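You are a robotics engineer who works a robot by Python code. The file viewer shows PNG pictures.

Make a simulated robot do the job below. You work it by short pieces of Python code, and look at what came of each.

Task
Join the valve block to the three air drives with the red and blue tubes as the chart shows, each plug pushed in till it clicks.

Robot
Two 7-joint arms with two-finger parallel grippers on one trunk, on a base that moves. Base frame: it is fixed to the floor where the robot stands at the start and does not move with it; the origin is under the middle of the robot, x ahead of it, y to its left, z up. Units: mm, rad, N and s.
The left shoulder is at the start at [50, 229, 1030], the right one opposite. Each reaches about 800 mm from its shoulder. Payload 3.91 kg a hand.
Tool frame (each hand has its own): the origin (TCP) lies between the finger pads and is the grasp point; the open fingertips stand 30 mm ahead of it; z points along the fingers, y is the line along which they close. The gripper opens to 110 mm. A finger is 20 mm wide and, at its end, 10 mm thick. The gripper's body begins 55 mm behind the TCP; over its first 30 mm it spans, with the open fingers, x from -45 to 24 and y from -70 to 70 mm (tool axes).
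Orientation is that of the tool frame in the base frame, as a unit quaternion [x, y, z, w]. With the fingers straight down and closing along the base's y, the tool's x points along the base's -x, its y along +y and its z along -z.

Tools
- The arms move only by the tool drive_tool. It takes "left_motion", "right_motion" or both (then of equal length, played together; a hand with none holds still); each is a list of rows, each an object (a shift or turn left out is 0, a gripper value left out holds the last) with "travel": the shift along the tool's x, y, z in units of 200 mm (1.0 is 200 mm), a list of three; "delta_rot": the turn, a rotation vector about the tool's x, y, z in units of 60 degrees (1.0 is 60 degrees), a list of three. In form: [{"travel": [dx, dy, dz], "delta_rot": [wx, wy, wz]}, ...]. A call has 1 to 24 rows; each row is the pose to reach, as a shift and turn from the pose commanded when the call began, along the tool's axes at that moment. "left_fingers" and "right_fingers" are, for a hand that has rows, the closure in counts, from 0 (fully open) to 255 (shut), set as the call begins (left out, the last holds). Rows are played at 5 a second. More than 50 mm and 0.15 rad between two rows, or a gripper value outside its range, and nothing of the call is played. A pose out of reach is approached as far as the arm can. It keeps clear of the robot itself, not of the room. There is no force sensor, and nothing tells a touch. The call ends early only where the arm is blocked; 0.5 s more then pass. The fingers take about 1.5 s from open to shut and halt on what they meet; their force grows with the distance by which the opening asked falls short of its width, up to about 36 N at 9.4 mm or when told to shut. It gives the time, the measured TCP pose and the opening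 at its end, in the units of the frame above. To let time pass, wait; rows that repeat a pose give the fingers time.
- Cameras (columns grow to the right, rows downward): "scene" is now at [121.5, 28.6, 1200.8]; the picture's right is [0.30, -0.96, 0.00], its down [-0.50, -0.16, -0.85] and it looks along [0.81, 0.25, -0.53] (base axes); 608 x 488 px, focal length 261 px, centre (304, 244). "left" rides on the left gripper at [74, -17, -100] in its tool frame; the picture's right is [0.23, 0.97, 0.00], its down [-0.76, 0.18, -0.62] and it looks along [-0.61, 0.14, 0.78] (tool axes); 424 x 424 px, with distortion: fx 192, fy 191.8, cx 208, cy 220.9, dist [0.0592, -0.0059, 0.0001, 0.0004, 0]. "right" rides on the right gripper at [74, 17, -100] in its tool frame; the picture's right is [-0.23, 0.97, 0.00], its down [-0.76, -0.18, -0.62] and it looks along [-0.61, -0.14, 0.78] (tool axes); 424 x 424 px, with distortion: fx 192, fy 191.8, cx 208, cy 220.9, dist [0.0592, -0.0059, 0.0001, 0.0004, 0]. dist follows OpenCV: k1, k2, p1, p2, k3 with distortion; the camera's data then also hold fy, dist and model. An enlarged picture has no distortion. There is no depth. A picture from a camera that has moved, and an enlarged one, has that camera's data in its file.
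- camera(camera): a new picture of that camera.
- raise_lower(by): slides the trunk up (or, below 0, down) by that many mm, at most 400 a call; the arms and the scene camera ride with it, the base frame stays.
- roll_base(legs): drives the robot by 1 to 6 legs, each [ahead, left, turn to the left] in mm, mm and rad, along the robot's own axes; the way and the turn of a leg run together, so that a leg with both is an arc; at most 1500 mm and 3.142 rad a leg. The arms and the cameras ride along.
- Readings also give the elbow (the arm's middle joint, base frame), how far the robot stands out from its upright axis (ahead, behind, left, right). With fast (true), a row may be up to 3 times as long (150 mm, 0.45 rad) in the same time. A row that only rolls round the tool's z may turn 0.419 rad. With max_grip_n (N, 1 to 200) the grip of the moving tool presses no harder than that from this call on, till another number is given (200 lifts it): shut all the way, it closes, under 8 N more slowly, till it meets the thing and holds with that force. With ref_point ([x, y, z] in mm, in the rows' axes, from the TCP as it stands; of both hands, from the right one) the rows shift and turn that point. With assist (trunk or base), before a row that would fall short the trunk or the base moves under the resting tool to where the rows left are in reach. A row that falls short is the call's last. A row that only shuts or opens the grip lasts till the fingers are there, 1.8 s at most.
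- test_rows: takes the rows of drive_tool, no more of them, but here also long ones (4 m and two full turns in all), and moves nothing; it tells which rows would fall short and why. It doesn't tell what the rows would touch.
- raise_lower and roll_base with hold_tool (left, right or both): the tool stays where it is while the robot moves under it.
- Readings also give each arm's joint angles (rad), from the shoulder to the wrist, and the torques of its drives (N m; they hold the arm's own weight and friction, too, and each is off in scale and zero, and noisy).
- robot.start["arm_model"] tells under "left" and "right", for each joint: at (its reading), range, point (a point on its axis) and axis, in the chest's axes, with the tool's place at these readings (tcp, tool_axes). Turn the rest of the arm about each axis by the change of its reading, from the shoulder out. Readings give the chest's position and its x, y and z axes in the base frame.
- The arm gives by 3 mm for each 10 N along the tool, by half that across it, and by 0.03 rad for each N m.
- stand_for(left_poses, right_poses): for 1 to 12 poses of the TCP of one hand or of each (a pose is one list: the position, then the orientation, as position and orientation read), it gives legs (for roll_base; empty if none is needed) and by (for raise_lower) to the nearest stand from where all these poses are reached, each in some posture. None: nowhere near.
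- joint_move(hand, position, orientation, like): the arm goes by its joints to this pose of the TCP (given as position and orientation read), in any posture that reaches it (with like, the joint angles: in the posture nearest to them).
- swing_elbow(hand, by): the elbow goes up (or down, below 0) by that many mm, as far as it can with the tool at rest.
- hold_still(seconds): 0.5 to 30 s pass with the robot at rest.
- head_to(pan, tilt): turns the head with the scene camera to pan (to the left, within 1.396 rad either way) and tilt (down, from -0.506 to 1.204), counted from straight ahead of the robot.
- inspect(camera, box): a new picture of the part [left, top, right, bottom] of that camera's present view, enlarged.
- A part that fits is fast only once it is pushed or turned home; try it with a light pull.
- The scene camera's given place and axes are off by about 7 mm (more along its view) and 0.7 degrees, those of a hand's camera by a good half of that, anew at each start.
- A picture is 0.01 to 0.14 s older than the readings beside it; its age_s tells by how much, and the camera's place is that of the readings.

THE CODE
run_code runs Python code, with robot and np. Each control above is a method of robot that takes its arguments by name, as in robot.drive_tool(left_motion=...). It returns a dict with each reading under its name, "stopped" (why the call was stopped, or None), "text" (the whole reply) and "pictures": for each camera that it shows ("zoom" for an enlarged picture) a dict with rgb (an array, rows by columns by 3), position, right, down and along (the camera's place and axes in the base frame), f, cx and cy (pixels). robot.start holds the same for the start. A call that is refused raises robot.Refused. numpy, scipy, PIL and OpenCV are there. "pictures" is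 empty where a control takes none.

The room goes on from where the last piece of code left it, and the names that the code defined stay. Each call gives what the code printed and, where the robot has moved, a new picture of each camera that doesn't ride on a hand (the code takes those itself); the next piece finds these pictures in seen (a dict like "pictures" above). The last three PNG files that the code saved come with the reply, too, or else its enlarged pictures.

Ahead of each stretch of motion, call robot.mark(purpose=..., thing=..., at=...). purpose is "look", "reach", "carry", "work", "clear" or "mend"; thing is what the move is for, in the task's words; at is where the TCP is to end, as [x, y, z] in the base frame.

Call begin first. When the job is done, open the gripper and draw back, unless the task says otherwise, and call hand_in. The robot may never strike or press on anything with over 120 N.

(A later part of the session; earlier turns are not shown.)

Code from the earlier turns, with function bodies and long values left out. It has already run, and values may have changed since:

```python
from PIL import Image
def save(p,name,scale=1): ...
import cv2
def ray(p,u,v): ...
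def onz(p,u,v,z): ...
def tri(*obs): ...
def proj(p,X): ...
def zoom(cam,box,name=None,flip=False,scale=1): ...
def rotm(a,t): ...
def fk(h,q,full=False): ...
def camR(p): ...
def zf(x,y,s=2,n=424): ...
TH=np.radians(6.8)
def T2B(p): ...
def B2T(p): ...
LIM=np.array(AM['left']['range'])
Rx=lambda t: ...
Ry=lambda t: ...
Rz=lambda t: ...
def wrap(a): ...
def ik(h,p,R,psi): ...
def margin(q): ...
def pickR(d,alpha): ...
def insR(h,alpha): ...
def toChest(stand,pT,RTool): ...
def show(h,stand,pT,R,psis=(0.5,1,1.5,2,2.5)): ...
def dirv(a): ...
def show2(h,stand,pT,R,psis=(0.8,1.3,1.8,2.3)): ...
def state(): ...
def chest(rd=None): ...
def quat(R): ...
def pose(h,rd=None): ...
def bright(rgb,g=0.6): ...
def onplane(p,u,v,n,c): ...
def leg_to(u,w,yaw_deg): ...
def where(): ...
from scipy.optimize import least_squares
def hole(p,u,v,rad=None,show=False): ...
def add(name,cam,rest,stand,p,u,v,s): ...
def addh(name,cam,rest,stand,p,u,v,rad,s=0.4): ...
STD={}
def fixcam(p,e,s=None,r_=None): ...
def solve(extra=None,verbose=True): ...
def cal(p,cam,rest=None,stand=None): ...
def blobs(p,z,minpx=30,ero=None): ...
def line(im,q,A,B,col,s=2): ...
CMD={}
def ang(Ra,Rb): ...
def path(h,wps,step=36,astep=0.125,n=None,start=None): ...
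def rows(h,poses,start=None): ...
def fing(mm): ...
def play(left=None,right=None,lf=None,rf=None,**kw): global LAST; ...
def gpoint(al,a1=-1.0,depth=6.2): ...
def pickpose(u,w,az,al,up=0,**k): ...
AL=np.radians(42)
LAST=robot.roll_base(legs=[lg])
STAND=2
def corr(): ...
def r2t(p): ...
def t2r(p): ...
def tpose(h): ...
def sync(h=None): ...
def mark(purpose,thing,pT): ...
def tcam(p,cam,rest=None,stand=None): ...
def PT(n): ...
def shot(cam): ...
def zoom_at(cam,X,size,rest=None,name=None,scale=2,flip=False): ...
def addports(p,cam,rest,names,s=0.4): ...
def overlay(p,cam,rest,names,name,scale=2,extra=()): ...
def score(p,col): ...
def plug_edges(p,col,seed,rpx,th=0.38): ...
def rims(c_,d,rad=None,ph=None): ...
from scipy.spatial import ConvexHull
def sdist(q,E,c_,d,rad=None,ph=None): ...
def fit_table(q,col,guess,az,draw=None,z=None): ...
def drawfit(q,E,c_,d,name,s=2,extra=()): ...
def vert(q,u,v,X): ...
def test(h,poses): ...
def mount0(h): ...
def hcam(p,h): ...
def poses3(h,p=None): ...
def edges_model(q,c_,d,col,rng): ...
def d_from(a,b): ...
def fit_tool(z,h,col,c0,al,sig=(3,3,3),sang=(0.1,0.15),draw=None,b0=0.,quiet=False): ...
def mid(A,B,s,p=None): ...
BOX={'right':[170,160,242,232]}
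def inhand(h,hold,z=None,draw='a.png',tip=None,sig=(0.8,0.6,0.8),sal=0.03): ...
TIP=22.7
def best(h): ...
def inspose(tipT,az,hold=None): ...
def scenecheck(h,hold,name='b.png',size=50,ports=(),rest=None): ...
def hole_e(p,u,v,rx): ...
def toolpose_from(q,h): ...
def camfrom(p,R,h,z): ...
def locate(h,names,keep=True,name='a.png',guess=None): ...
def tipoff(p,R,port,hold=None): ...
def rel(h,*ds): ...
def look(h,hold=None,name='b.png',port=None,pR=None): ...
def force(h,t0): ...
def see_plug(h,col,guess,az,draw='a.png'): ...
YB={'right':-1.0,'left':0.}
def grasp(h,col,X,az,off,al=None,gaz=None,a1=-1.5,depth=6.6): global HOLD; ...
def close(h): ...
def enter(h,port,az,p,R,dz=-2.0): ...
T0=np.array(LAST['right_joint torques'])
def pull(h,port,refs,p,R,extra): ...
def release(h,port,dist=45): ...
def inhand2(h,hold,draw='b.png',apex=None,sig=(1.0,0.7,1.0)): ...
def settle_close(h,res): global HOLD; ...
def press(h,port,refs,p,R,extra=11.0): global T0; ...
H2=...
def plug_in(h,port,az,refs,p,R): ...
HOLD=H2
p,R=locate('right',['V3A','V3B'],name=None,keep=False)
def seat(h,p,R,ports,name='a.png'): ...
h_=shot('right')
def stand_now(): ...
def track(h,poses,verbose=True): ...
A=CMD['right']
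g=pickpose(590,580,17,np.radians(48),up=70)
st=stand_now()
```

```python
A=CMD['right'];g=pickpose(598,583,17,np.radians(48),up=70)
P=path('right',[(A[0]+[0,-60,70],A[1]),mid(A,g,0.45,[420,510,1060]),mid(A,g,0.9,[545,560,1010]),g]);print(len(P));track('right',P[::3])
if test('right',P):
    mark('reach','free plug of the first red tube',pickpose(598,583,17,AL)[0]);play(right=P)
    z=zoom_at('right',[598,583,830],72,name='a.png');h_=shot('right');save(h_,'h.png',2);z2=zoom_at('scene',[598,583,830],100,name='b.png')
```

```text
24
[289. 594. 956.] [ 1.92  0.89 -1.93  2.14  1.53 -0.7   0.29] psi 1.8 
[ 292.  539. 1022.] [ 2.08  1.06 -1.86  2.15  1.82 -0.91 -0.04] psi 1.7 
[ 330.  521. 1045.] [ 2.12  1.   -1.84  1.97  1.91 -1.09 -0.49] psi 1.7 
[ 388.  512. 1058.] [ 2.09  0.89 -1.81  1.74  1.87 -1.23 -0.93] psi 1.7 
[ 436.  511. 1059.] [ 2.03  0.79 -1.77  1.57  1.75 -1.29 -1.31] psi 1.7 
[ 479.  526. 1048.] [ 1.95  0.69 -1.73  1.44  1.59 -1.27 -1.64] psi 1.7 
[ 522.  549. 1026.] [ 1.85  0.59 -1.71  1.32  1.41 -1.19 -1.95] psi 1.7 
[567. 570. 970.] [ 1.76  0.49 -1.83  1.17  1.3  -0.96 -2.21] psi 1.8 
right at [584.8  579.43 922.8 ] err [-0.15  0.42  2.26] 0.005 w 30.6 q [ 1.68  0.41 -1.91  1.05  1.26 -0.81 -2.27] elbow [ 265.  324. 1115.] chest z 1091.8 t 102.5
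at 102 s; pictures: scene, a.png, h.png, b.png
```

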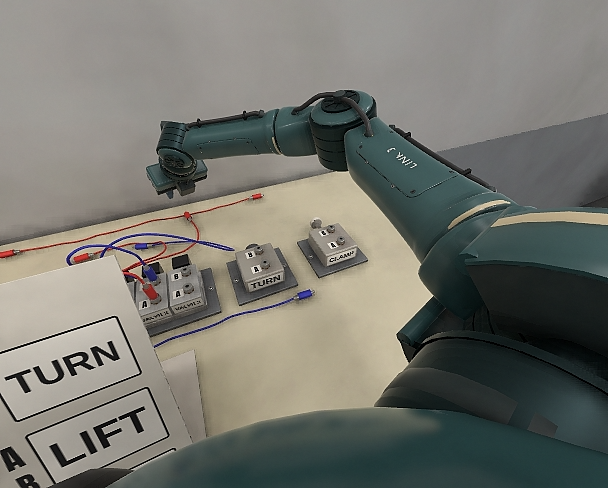

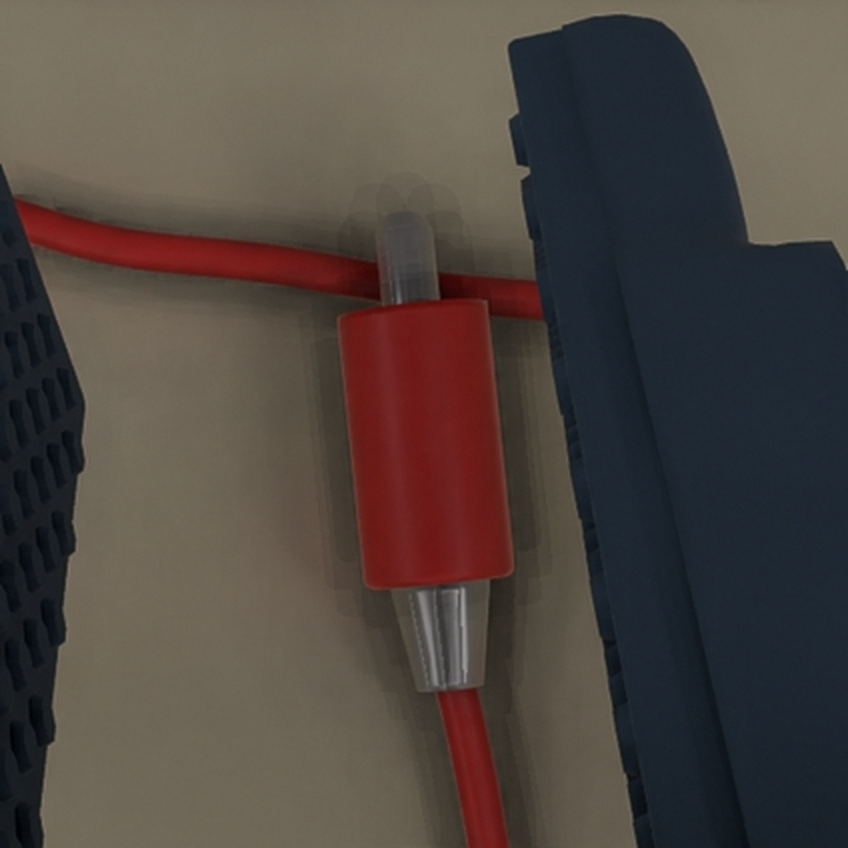

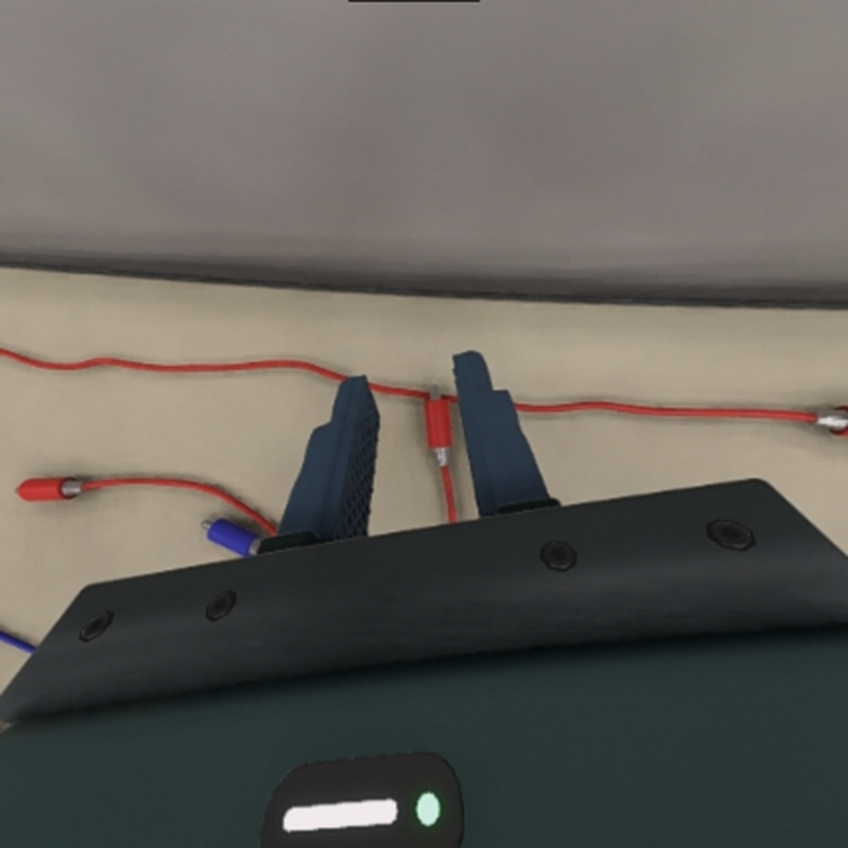

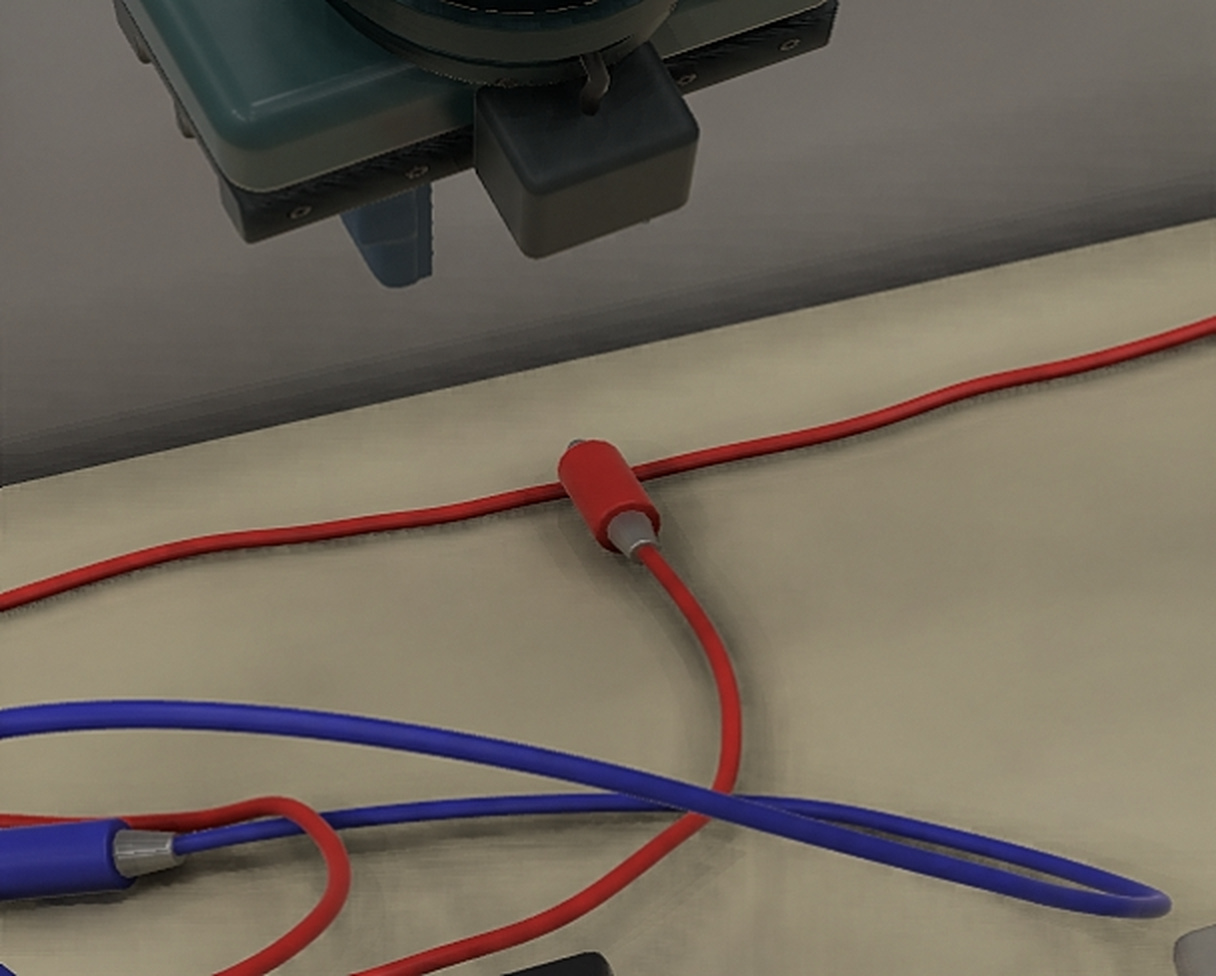

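```python
X,az,off=see_plug('right','red',(600,584),12)
res=grasp('right','red',X,az,off,a1=-2.2)
if res is not None and np.linalg.norm(res[0]-res[1])<4:
    settle_close('right',res);H2=inhand('right',dict(HOLD),draw='b.png')
```

```text
in tool c [-51.22   0.32  74.86] lean 50.7 side 4.7 tip [-33.71   2.2   89.17] n 193 med|e| 0.17 bias 0.10
plug at [596.05 582.92 832.26] -> [596.05 582.92 832.26] az 12.2 pitch 2.7
right at [579.09 576.28 851.9 ] err [-0.13 -1.43 -0.45] 0.002 w 30.6 q [ 1.59  0.39 -2.02  1.11  0.91 -0.72 -1.84] elbow [ 268.  327. 1087.] chest z 1088.6 t 103.9
in tool c [-3.88 -2.17 28.85] lean 43.3 side -0.3 tip [11.69 -2.3  45.37] n 166 med|e| 0.10 bias -0.02
depth 5.3 a1 -3.2
right at [580.01 578.08 853.3 ] err [ 0.18 -0.71  1.97] 0.005 w 12.4 q [ 1.59  0.39 -2.01  1.1   0.92 -0.72 -1.84] elbow [ 265.  331. 1086.] chest z 1088.8 t 104.6
in hand c [-3.93 -0.62 27.48] lean 42.0 side 0.3 tip [11.26 -0.51 44.34] n 74 med 0.30 depth 6.2 a1 -2.2
at 105 s; pictures: scene, a.png, b.png
```

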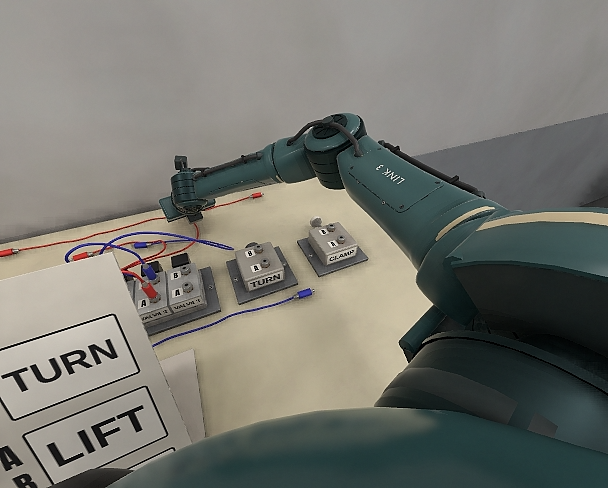

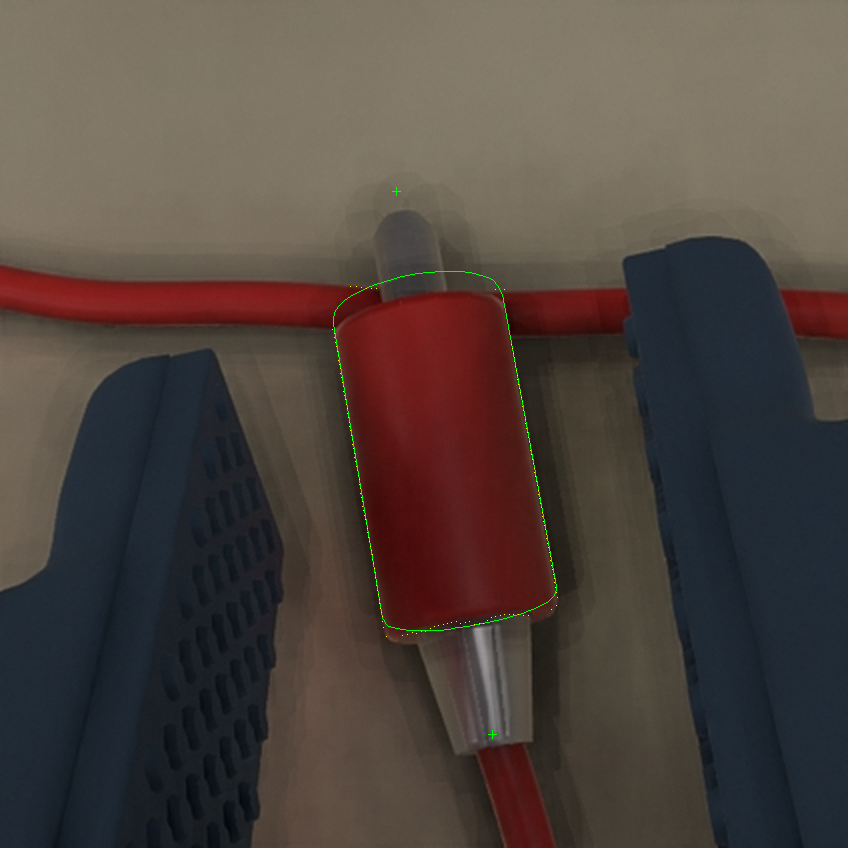

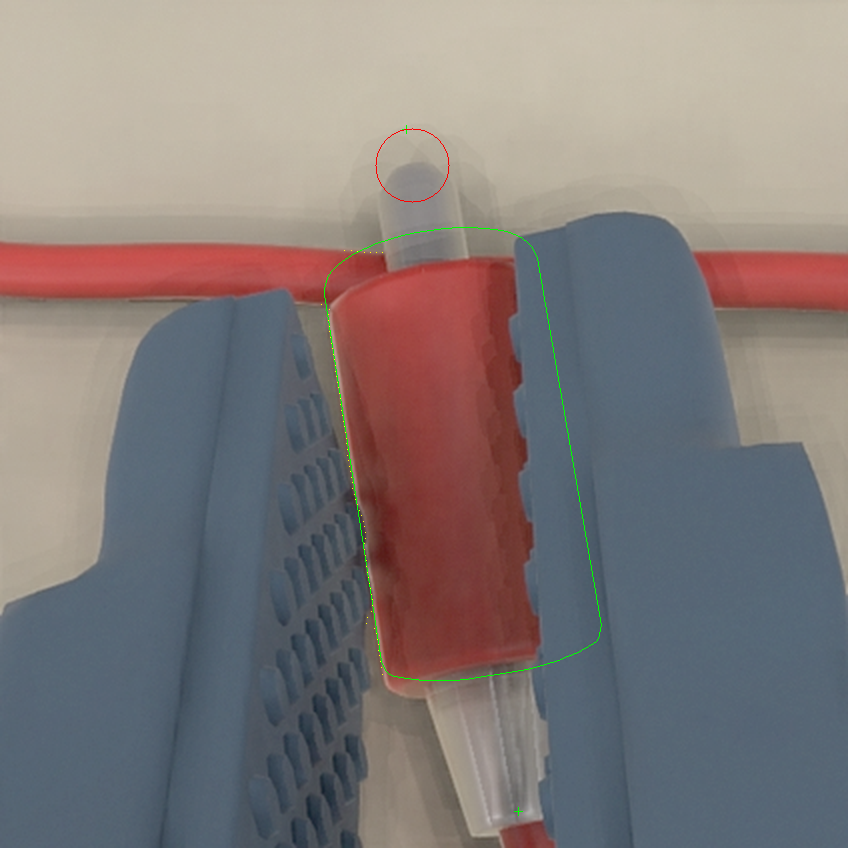

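```python
def manual_fit(h,hold,pts,apex,fer=None,z=None,draw='b.png'):
    z=z or zoom(h,BOX[h]);q=hcam(z,h);E=np.array(pts)/2.
    def f(y):
        dd=d_from(*y[3:]);o=[sdist(q,E,y[:3],dd)/0.7,(proj(q,y[:3]+22.9*dd)-np.array(apex)/2)/[2.,0.7],[(y[1]-YB[h])/0.5,y[4]/0.03]]
        if fer: o.append((proj(q,y[:3]-23*dd)-np.array(fer)/2)/[3,1.])
        return np.concatenate(o)
    s=least_squares(f,[*hold['c'],hold['al'],0],x_scale=[1,1,1,.05,.05]);x=s.x;d=d_from(*x[3:]);al=x[3]
    print('c',x[:3],'lean %.1f side %.1f'%tuple(np.degrees(x[3:])),'depth %.1f a1 %.1f'%((x[:3]-[-10,0,30])@[np.cos(al),0,-np.sin(al)],-(x[:3]-[-10,0,30])@[np.sin(al),0,np.cos(al)]),s.fun.round(1))
    qq=dict(q);qq['rgb']=bright(q['rgb']);drawfit(qq,E,x[:3],d,draw)
    return dict(hold,c=x[:3],al=al,b=x[4],d=d,tip=x[:3]+TIP*d)
H2=manual_fit('right',HOLD,[(340,295),(365,277),(400,266),(440,260),(480,259),(510,263),(330,320),(346,430),(362,540),(379,650),(390,688),(405,696),(425,698)],(411,160),(512,826))
```

```text
c [-7.15 -1.26 29.87] lean 41.2 side 0.4 depth 2.2 a1 -1.8 [ 0.4  1.4  0.3 -0.8 -0.9 -0.1 -0.3 -0.2  0.2 -0.2 -1.1  0.5  0.2 -0.2 -0.  -0.5  0.2  0.7 -0.3]
at 105 s; pictures: b.png
```

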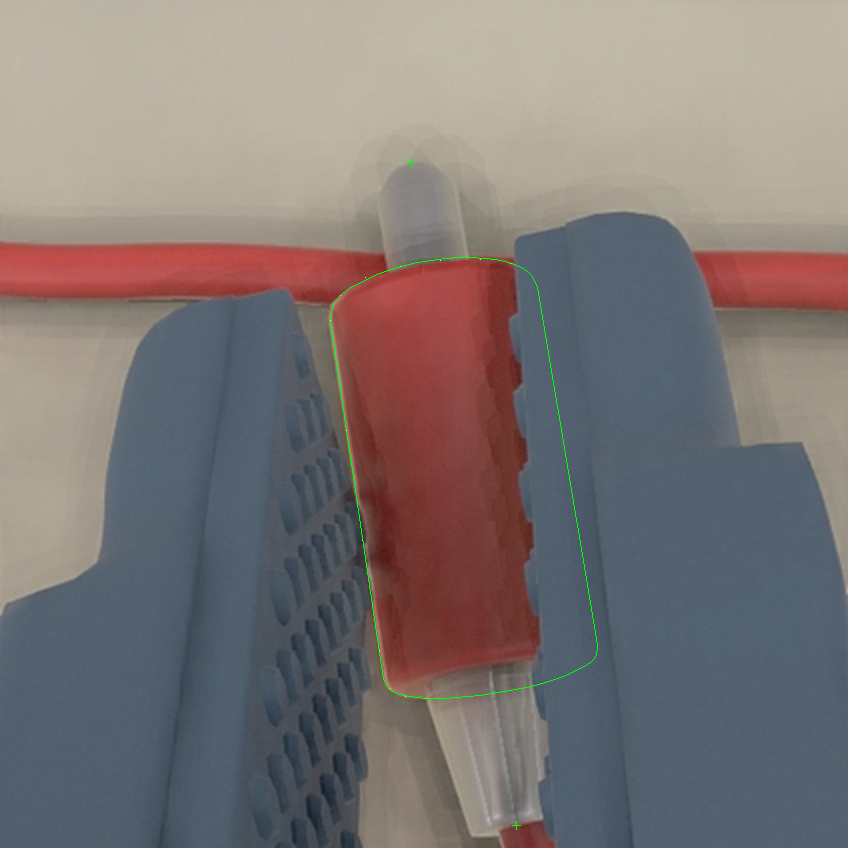

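```python
p0,R0_=CMD['right'];gp=gpoint(AL,-2.0,6.5)+[0,YB['right'],0];g=(p0+R0_@((H2['c']-gp)*[1,0,1]),R0_);print(g[0]-p0,best('right')[0])
mark('mend','deeper grip on the free plug of the first red tube',g[0])
play(right=[(p0,R0_),g,g],rf=22);close('right')
HOLD=dict(H2,c=gp,al=AL,d=d_from(AL,0));z=zoom('right',BOX['right']);q=hcam(z,'right');q['rgb']=bright(q['rgb']);drawfit(q,[],HOLD['c'],HOLD['d'],'b.png');
```

```text
[-0.19 -0.04 -4.3 ] [579.76 577.93 853.74]
right at [579.38 578.76 848.  ] err [-0.26  0.    0.97] 0.005 w 21.6 q [ 1.58  0.39 -2.02  1.1   0.9  -0.72 -1.83] elbow [ 267.  329. 1085.] chest z 1088.7 t 105.7
right at [580.7  578.81 848.8 ] err [1.05 0.05 1.77] 0.006 w 12.9 q [ 1.58  0.39 -2.02  1.1   0.9  -0.72 -1.84] elbow [ 267.  329. 1085.] chest z 1088.7 t 106.7
at 107 s; pictures: scene, b.png
```

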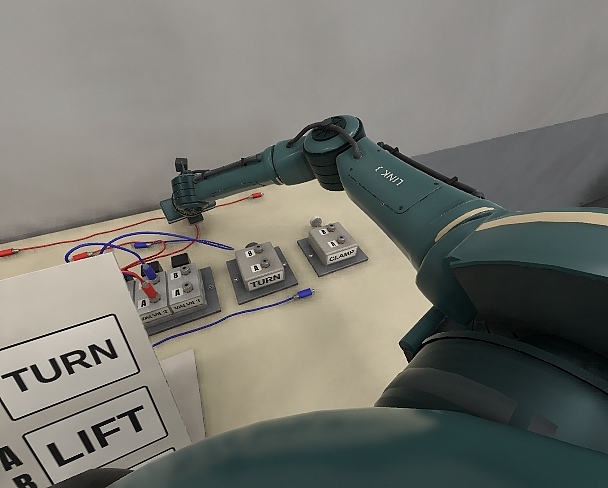

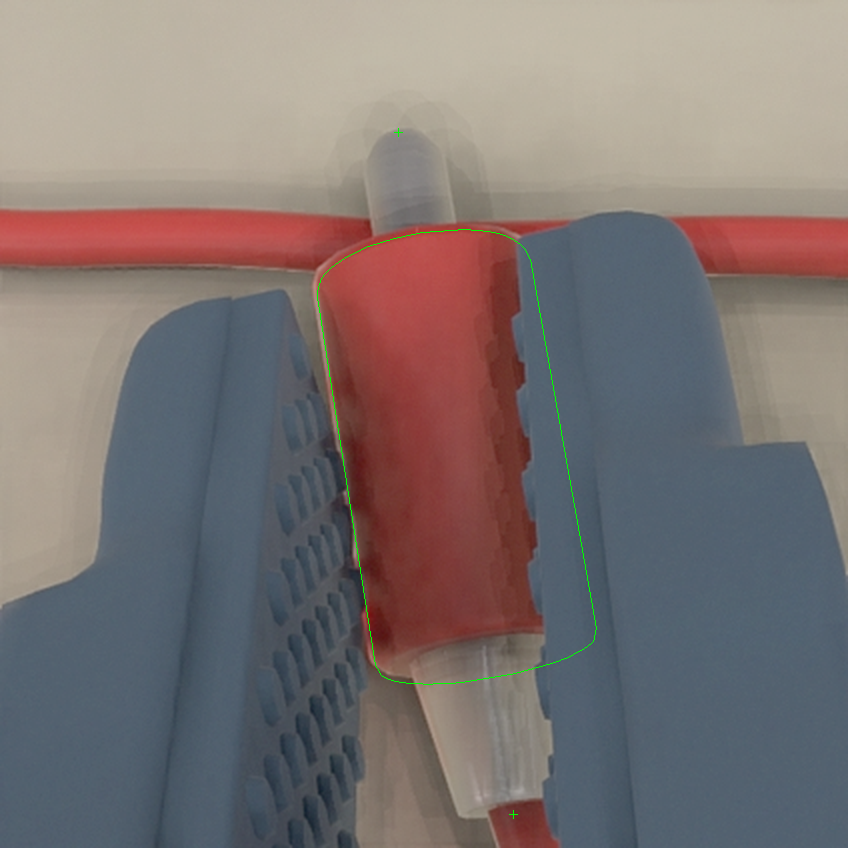

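```python
HOLD=dict(HOLD,c=HOLD['c']+0.3*d_from(AL,0))
V=PT('TB');A=CMD['right'];B=inspose([365,455,960],78)
P=path('right',[(A[0]+[-6,-2,45],A[1]),mid(A,B,0.3,[535,540,985]),mid(A,B,0.75,[435,470,1020]),B,inspose(V+[0,0,42],78),inspose(V+[0,0,14],78)],step=36,astep=.135);print(len(P));track('right',P[::4])
if test('right',P[:24]):
    mark('carry','first red tube to TURN B',inspose(V-[0,0,10],78)[0]);play(right=P)
    z2=zoom_at('scene',[420,560,900],240,name='c.png')
    H2=inhand2('right',HOLD)
    p,R=locate('right',['TB','TA','V3A','V3B']);print(tipoff(p,R,'TB',H2),R@H2['d'])
```

```text
22
[578. 578. 865.] [ 1.64  0.39 -2.06  1.13  0.95 -0.72 -1.84] psi 2.0 
[552. 557. 960.] [ 1.82  0.5  -1.94  1.24  1.34 -0.96 -1.79] psi 1.9 
[516. 524. 998.] [ 1.89  0.63 -1.86  1.3   1.62 -1.12 -1.54] psi 1.8 
[ 464.  488. 1017.] [ 1.93  0.84 -1.8   1.47  1.83 -1.18 -1.18] psi 1.7 
[ 403.  451. 1016.] [ 1.92  1.11 -1.76  1.73  1.99 -1.12 -0.78] psi 1.6 
[341. 434. 951.] [ 1.72  1.36 -1.72  2.01  1.95 -0.89 -0.55] psi 1.6 
right at [338.7  434.18 934.1 ] err [-2.17  0.32  0.57] 0.007 w 12.9 q [ 1.63  1.37 -1.68  2.02  1.93 -0.86 -0.56] elbow [ 119.   78. 1092.] chest z 1088.5 t 111.5
in hand c [-3.33 -1.31 26.98] lean 42.2 side 0.2 tip [11.91 -1.22 43.81] n 95 med 1.07 depth 7.0 a1 -2.2
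apex [394.34 130.77] contrast 9
in hand c [-3.37 -1.3  27.03] lean 40.3 side -0.2 tip [11.31 -1.37 44.35] n 97 med 1.28 depth 7.0 a1 -2.0
shift [0.11 1.48 0.05] [-0.82  0.54  0.5 ] res [ 0.3 -0.2 -0.3  0.4 -0.1 -0.1  0.2 -0.2]
[-2.28  1.29 14.79] [ 0.01  0.03 -1.  ]
at 112 s; pictures: scene, c.png, b.png, a.png
```

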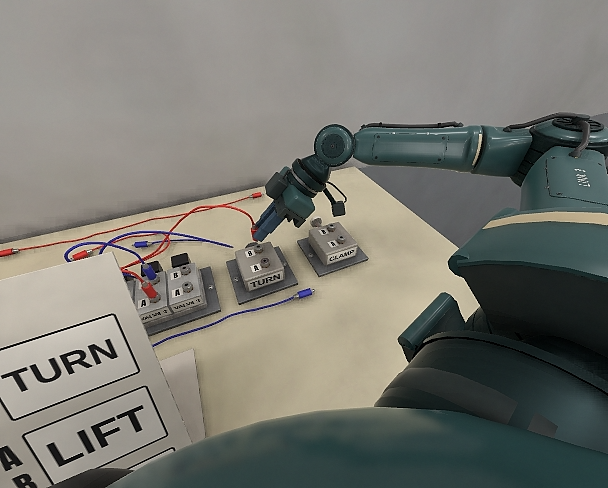

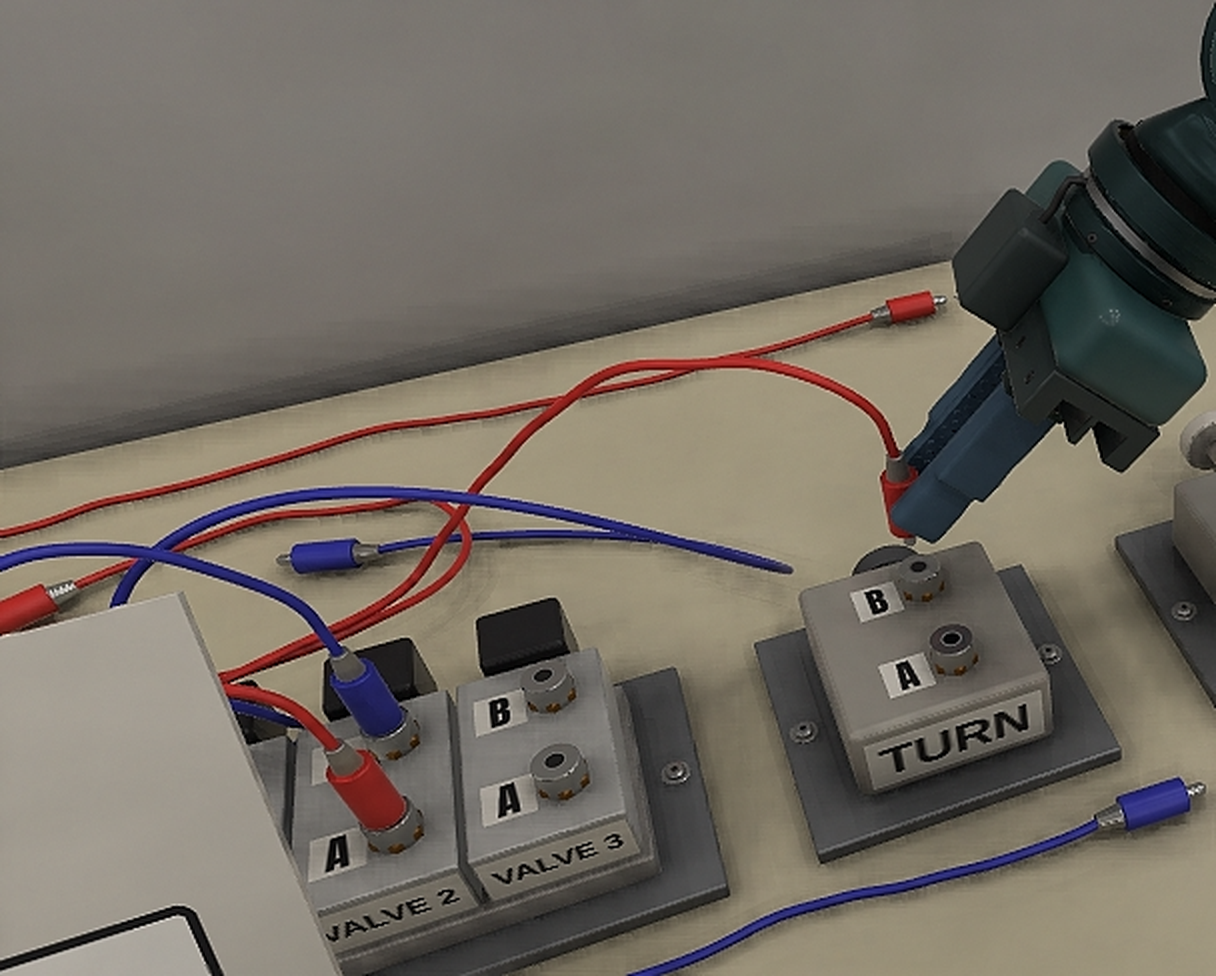

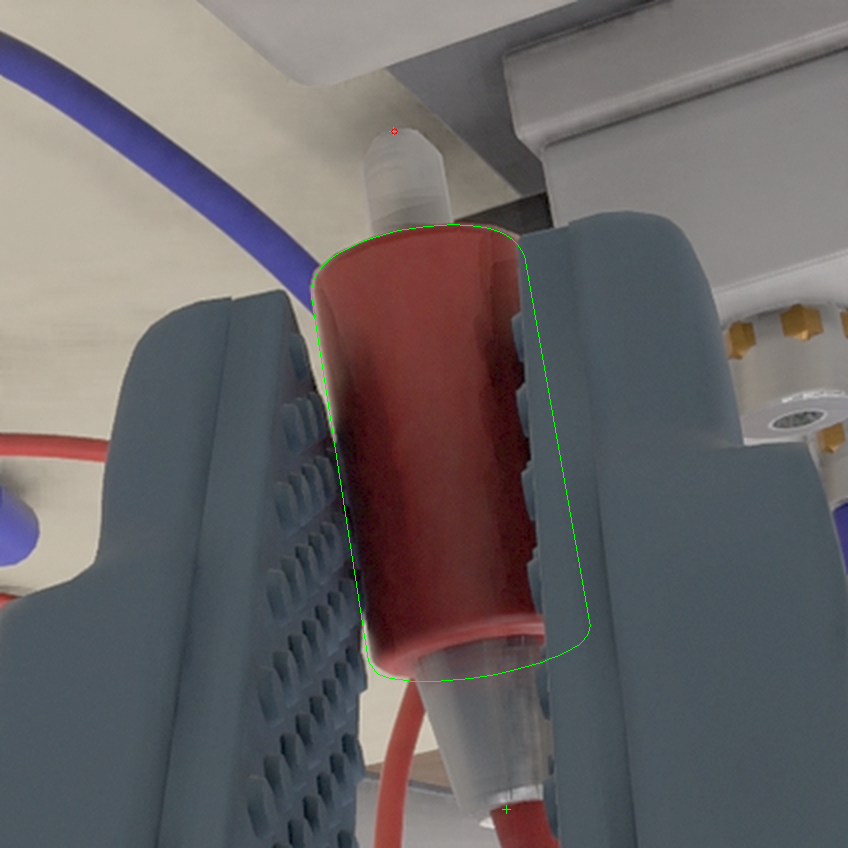

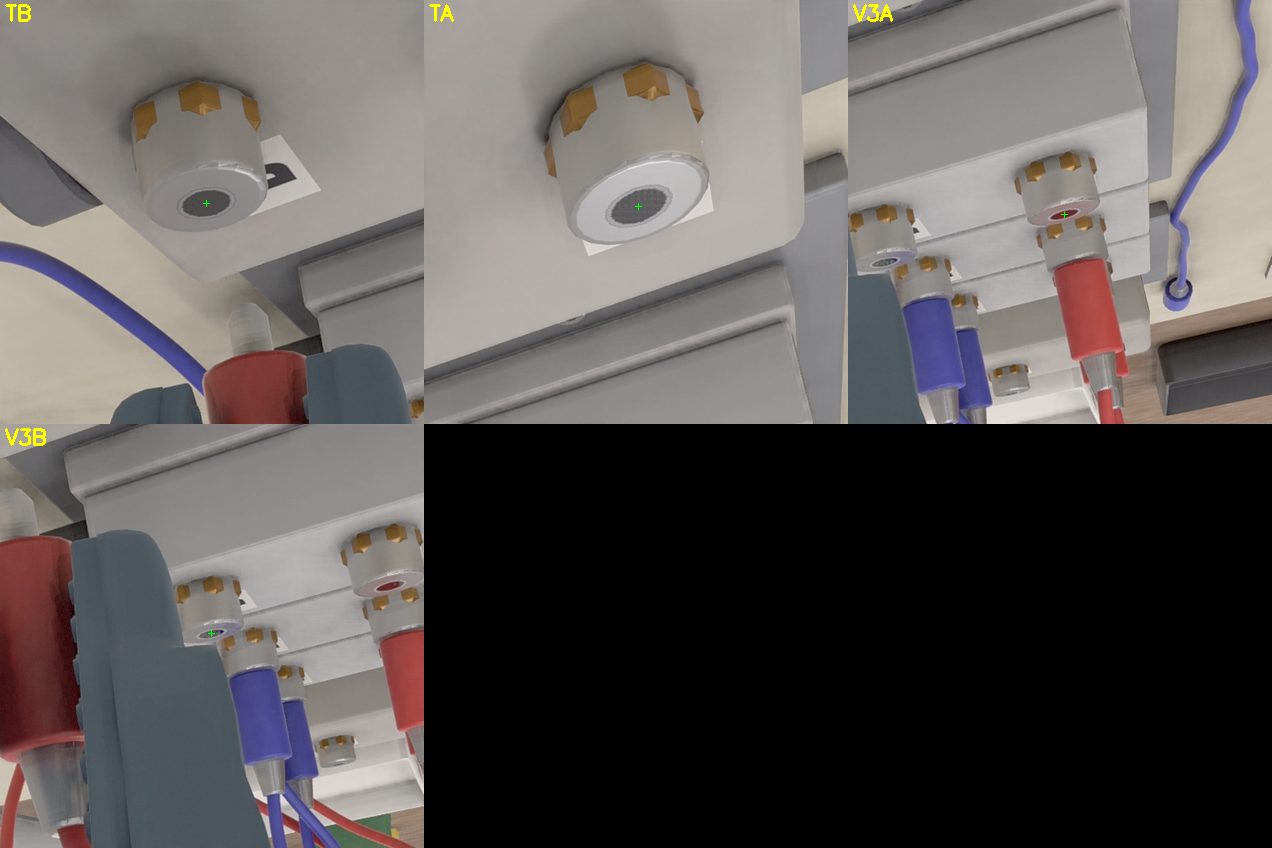

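```python
HOLD=inhand2('right',HOLD,apex=(398,128));print(tipoff(p,R,'TB'))
p,R=plug_in('right','TB',78,['TA','V3A','V3B'],p,R)
```

```text
in hand c [-3.31 -1.38 26.93] lean 42.0 side 0.6 tip [11.89 -1.14 43.79] n 98 med 0.88 depth 7.0 a1 -2.2
in hand c [-3.37 -1.29 27.04] lean 40.8 side -0.1 tip [11.47 -1.32 44.22] n 99 med 1.28 depth 7.0 a1 -2.1
[-2.37  1.1  14.78]
right at [341.77 433.82 918.8 ] err [-1.55  0.04  1.53] 0.005 w 12.9 q [ 1.61  1.35 -1.72  2.    1.89 -0.83 -0.56] elbow [ 128.   81. 1092.] chest z 1092.6 t 112.6
V3B rejected [24.84 17.87] [12.69  2.91]
shift [0.25 0.65 0.38] [-1.32  0.03  0.11] res [ 0.   0.3 -0.  -0.3]
mouth [ 1.39 -0.27 -0.81]
not in the mouth
at 113 s; pictures: scene, b.png, c.png
```

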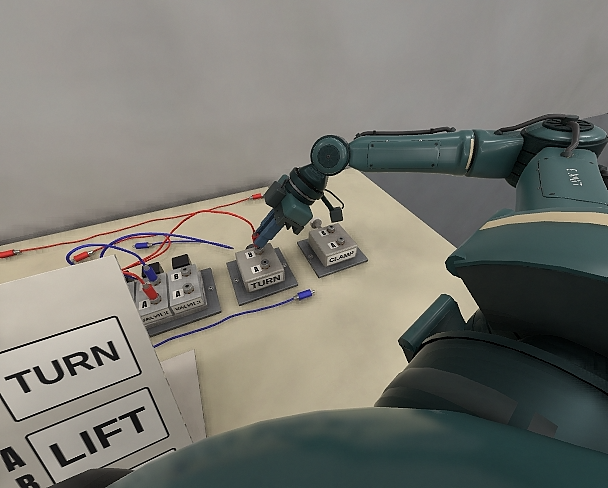

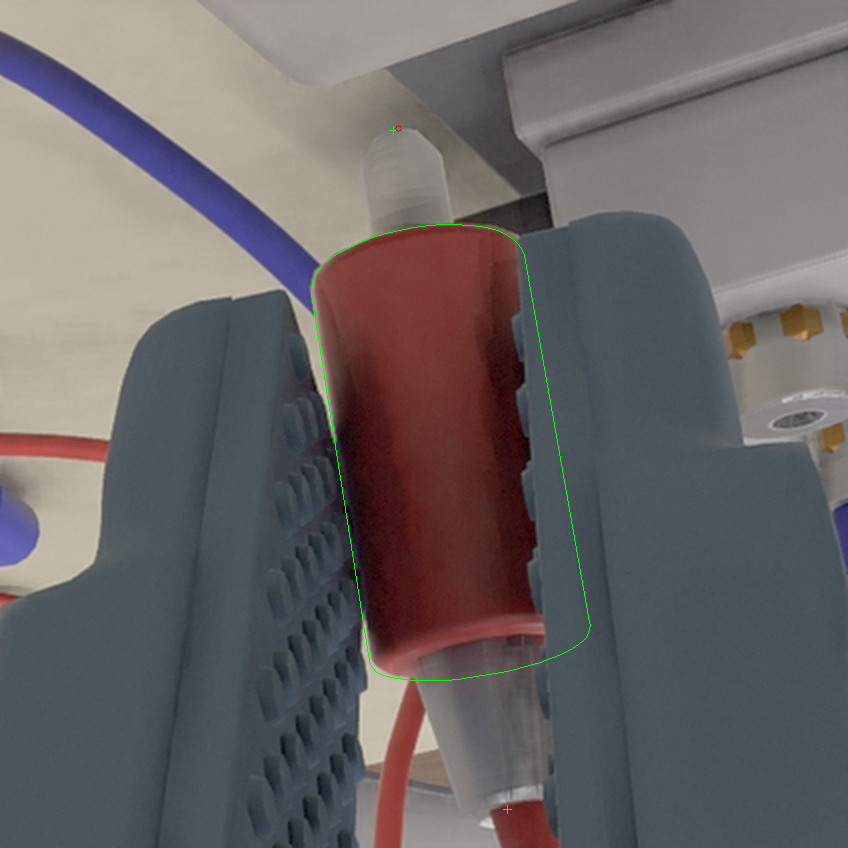

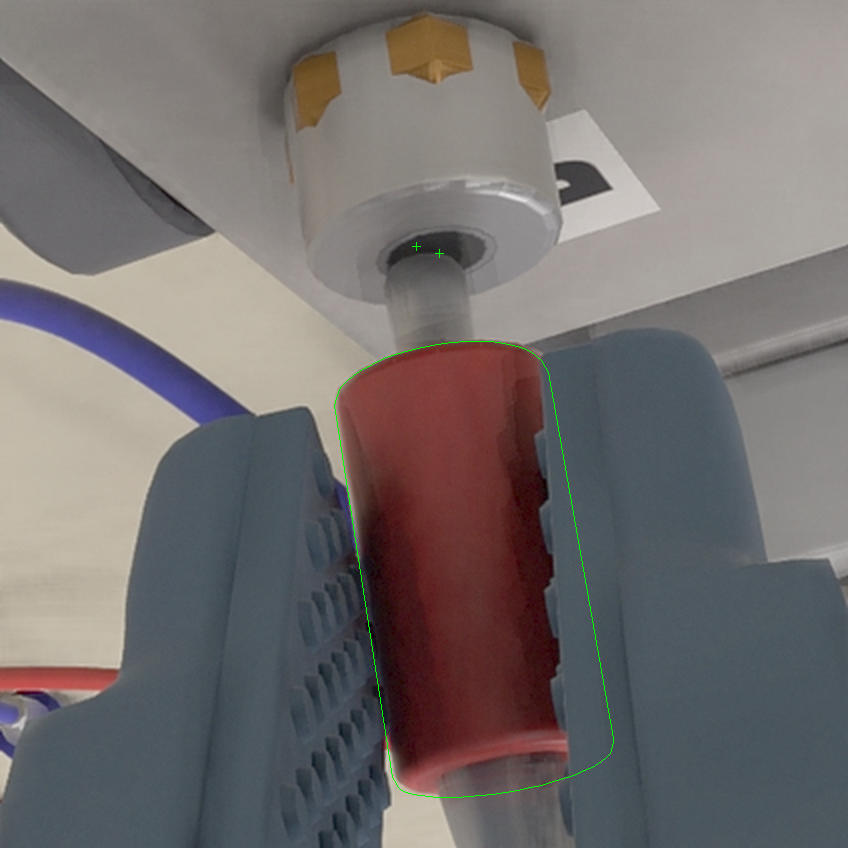

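```python
def press(h,port,refs,p,R,extra=11.0):
    global T0
    T0=np.array(LAST[h+'_joint torques']);o=tipoff(p,R,port);D=10.1+o[2]+extra
    ks=(.2,.47,.75,1) if np.hypot(o[0],o[1])<0.8 else (0.03,.2,.47,.75,1)
    play(**{h:rel(h,*[[-o[0]*.8,-o[1]*.8,-D*k] for k in ks])});F=force(h,T0)
    p,R=locate(h,refs,name=None,keep=False,guess=(p-o-[0,0,10],R));o=tipoff(p,R,port);print('pressed',o,'F',F);look(h,port=port,pR=(p,R),name='a.png')
    return p,R,o,extra
p,R,o,ex=press('right','TB',['TA','V3A'],p,R)
if o[2]<-9.3: p,R,o=pull('right','TB',['TA','V3A'],p,R,ex)
```

```text
right at [340.51 433.36 909.9 ] err [-1.7  -0.63 12.92] 0.024 w 12.9 q [ 1.58  1.35 -1.72  2.    1.89 -0.79 -0.59] elbow [ 126.   80. 1091.] chest z 1092.8 t 113.7
shift [ 0.25  0.22 -0.2 ] [-1.25 -0.1  -0.13] res [ 0.   0.2 -0.1 -0.3]
pressed [ 0.25 -0.47 -9.49] F [-2.34 -3.16 19.31]
right at [340.87 433.02 909.3 ] err [-1.34 -0.98 -3.18] 0.002 w 12.9 q [ 1.59  1.35 -1.71  2.    1.88 -0.82 -0.56] elbow [ 129.   82. 1088.] chest z 1092.0 t 114.4
shift [-0.21  0.49  0.83] [-0.24  0.24  0.27] res [ 0.   0.2  0.  -0.1]
pulled [ 0.14 -1.1  -9.08] F [ 1.63  1.94 -5.96]
at 114 s; pictures: scene, a.png, b.png
```

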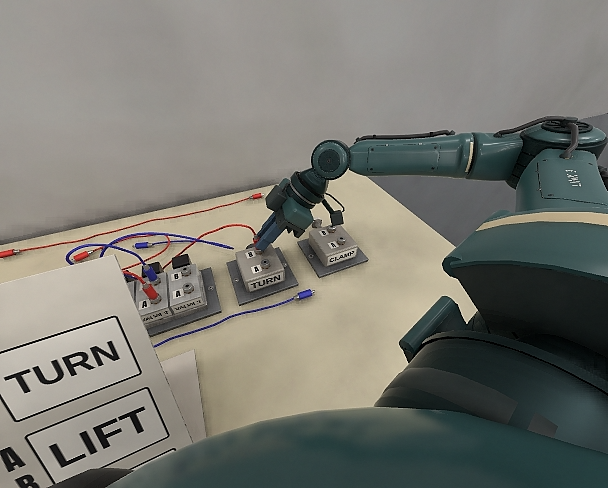

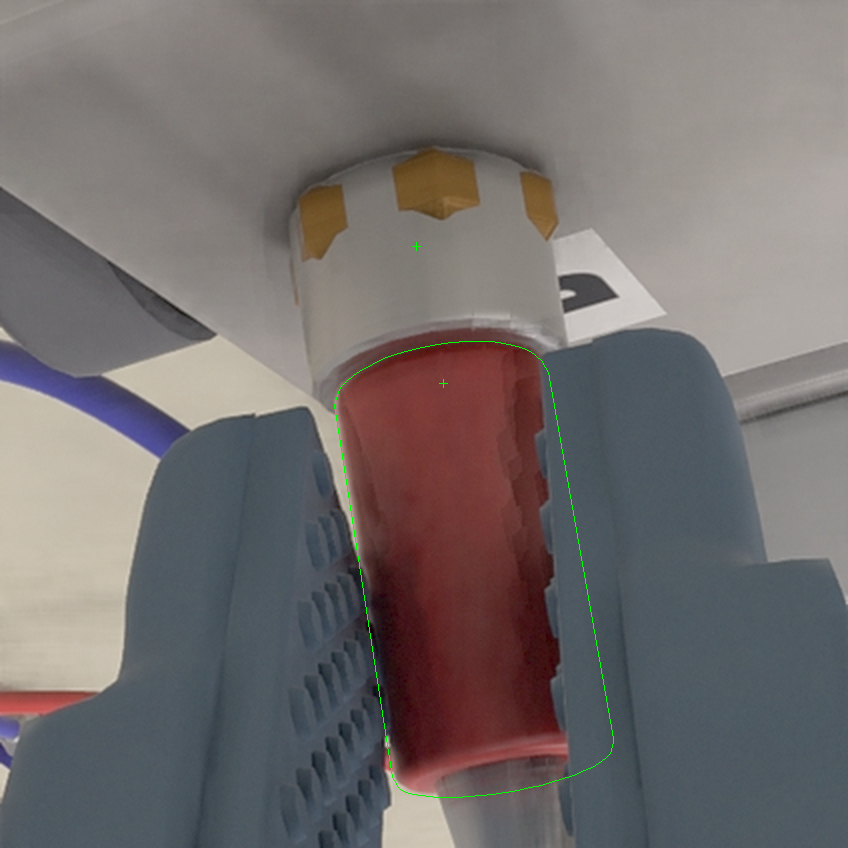

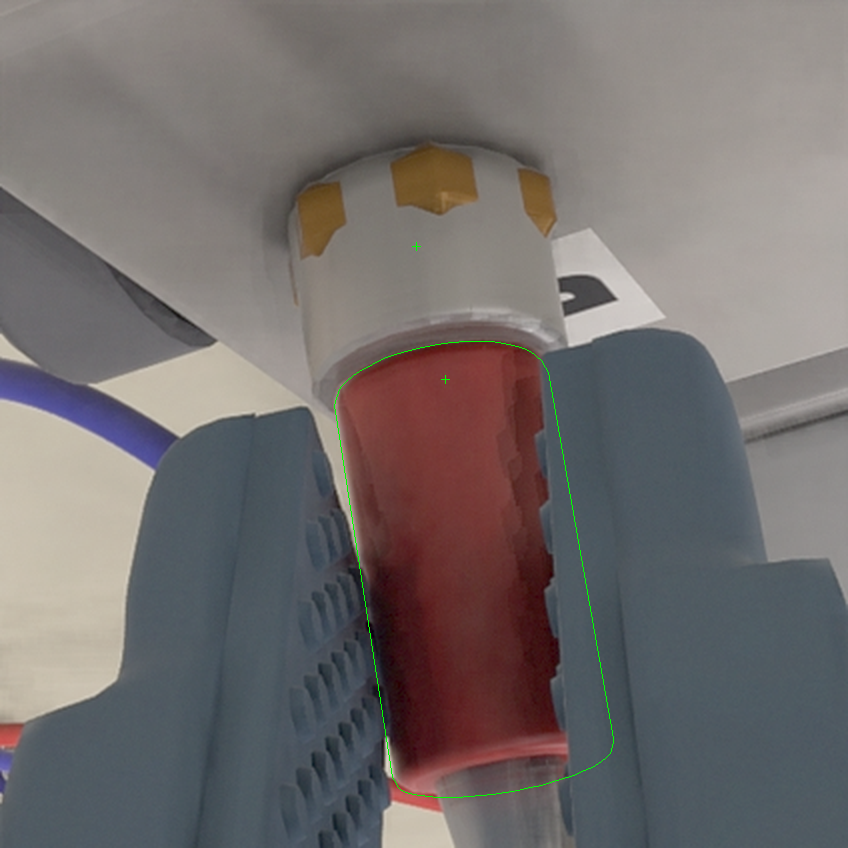

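```python
play(right=release('right','TB'),rf=30)
p,R=locate('right',['TA','V3A','V3B'],name=None,keep=False)
seat('right',p,R,['TB'])
z=zoom_at('scene',PT('TB')+[0,0,12],50);addports(zoom_at('scene',PT('TA'),50),'scene','S9',['TA']);addports(zoom_at('scene',PT('V3B'),60),'scene','S9',['V3A','V3B']);solve(verbose=False)
q=tcam(z,'scene','S9');q['rgb']=bright(q['rgb']);drawfit(q,[],PT('TB')+[0,0,12.6],np.array([0,0,-1.]),'b.png')
z=zoom_at('scene',(PT('V2A')+PT('V2B'))/2+[0,0,12],50);q=tcam(z,'scene','S9');q['rgb']=bright(q['rgb']);im=drawfit(q,[],PT('V2A')+[0,0,12.6],np.array([0,0,-1.]),None)
P_=proj(q,rims(PT('V2B')+[0,0,12.6],np.array([0,0,-1.])));cv2.polylines(im,[(P_[ConvexHull(P_).vertices]*2).round().astype(np.int32)],True,(0,255,0),1);Image.fromarray(im).save('c.png')
```

```text
right at [336.17 403.57 944.5 ] err [ 0.16 -1.82 -0.16] 0.003 w 29.9 q [ 1.63  1.44 -1.65  2.02  1.96 -0.94 -0.62] elbow [  99.   67. 1094.] chest z 1092.4 t 116.0
V3B rejected [24.08 19.63] [11.3   3.23]
shift [-0.72  0.87  0.18] [-2.03  0.33  0.3 ] res [ 0.2  0.4 -0.1 -0.6]
TA S9 1.4 0.1 r16.9 | V3A S9 1.2 -0.0 r16.1 | V3B S9 1.0 0.1 r14.7 |
at 116 s; pictures: scene, a.png, b.png, c.png
```

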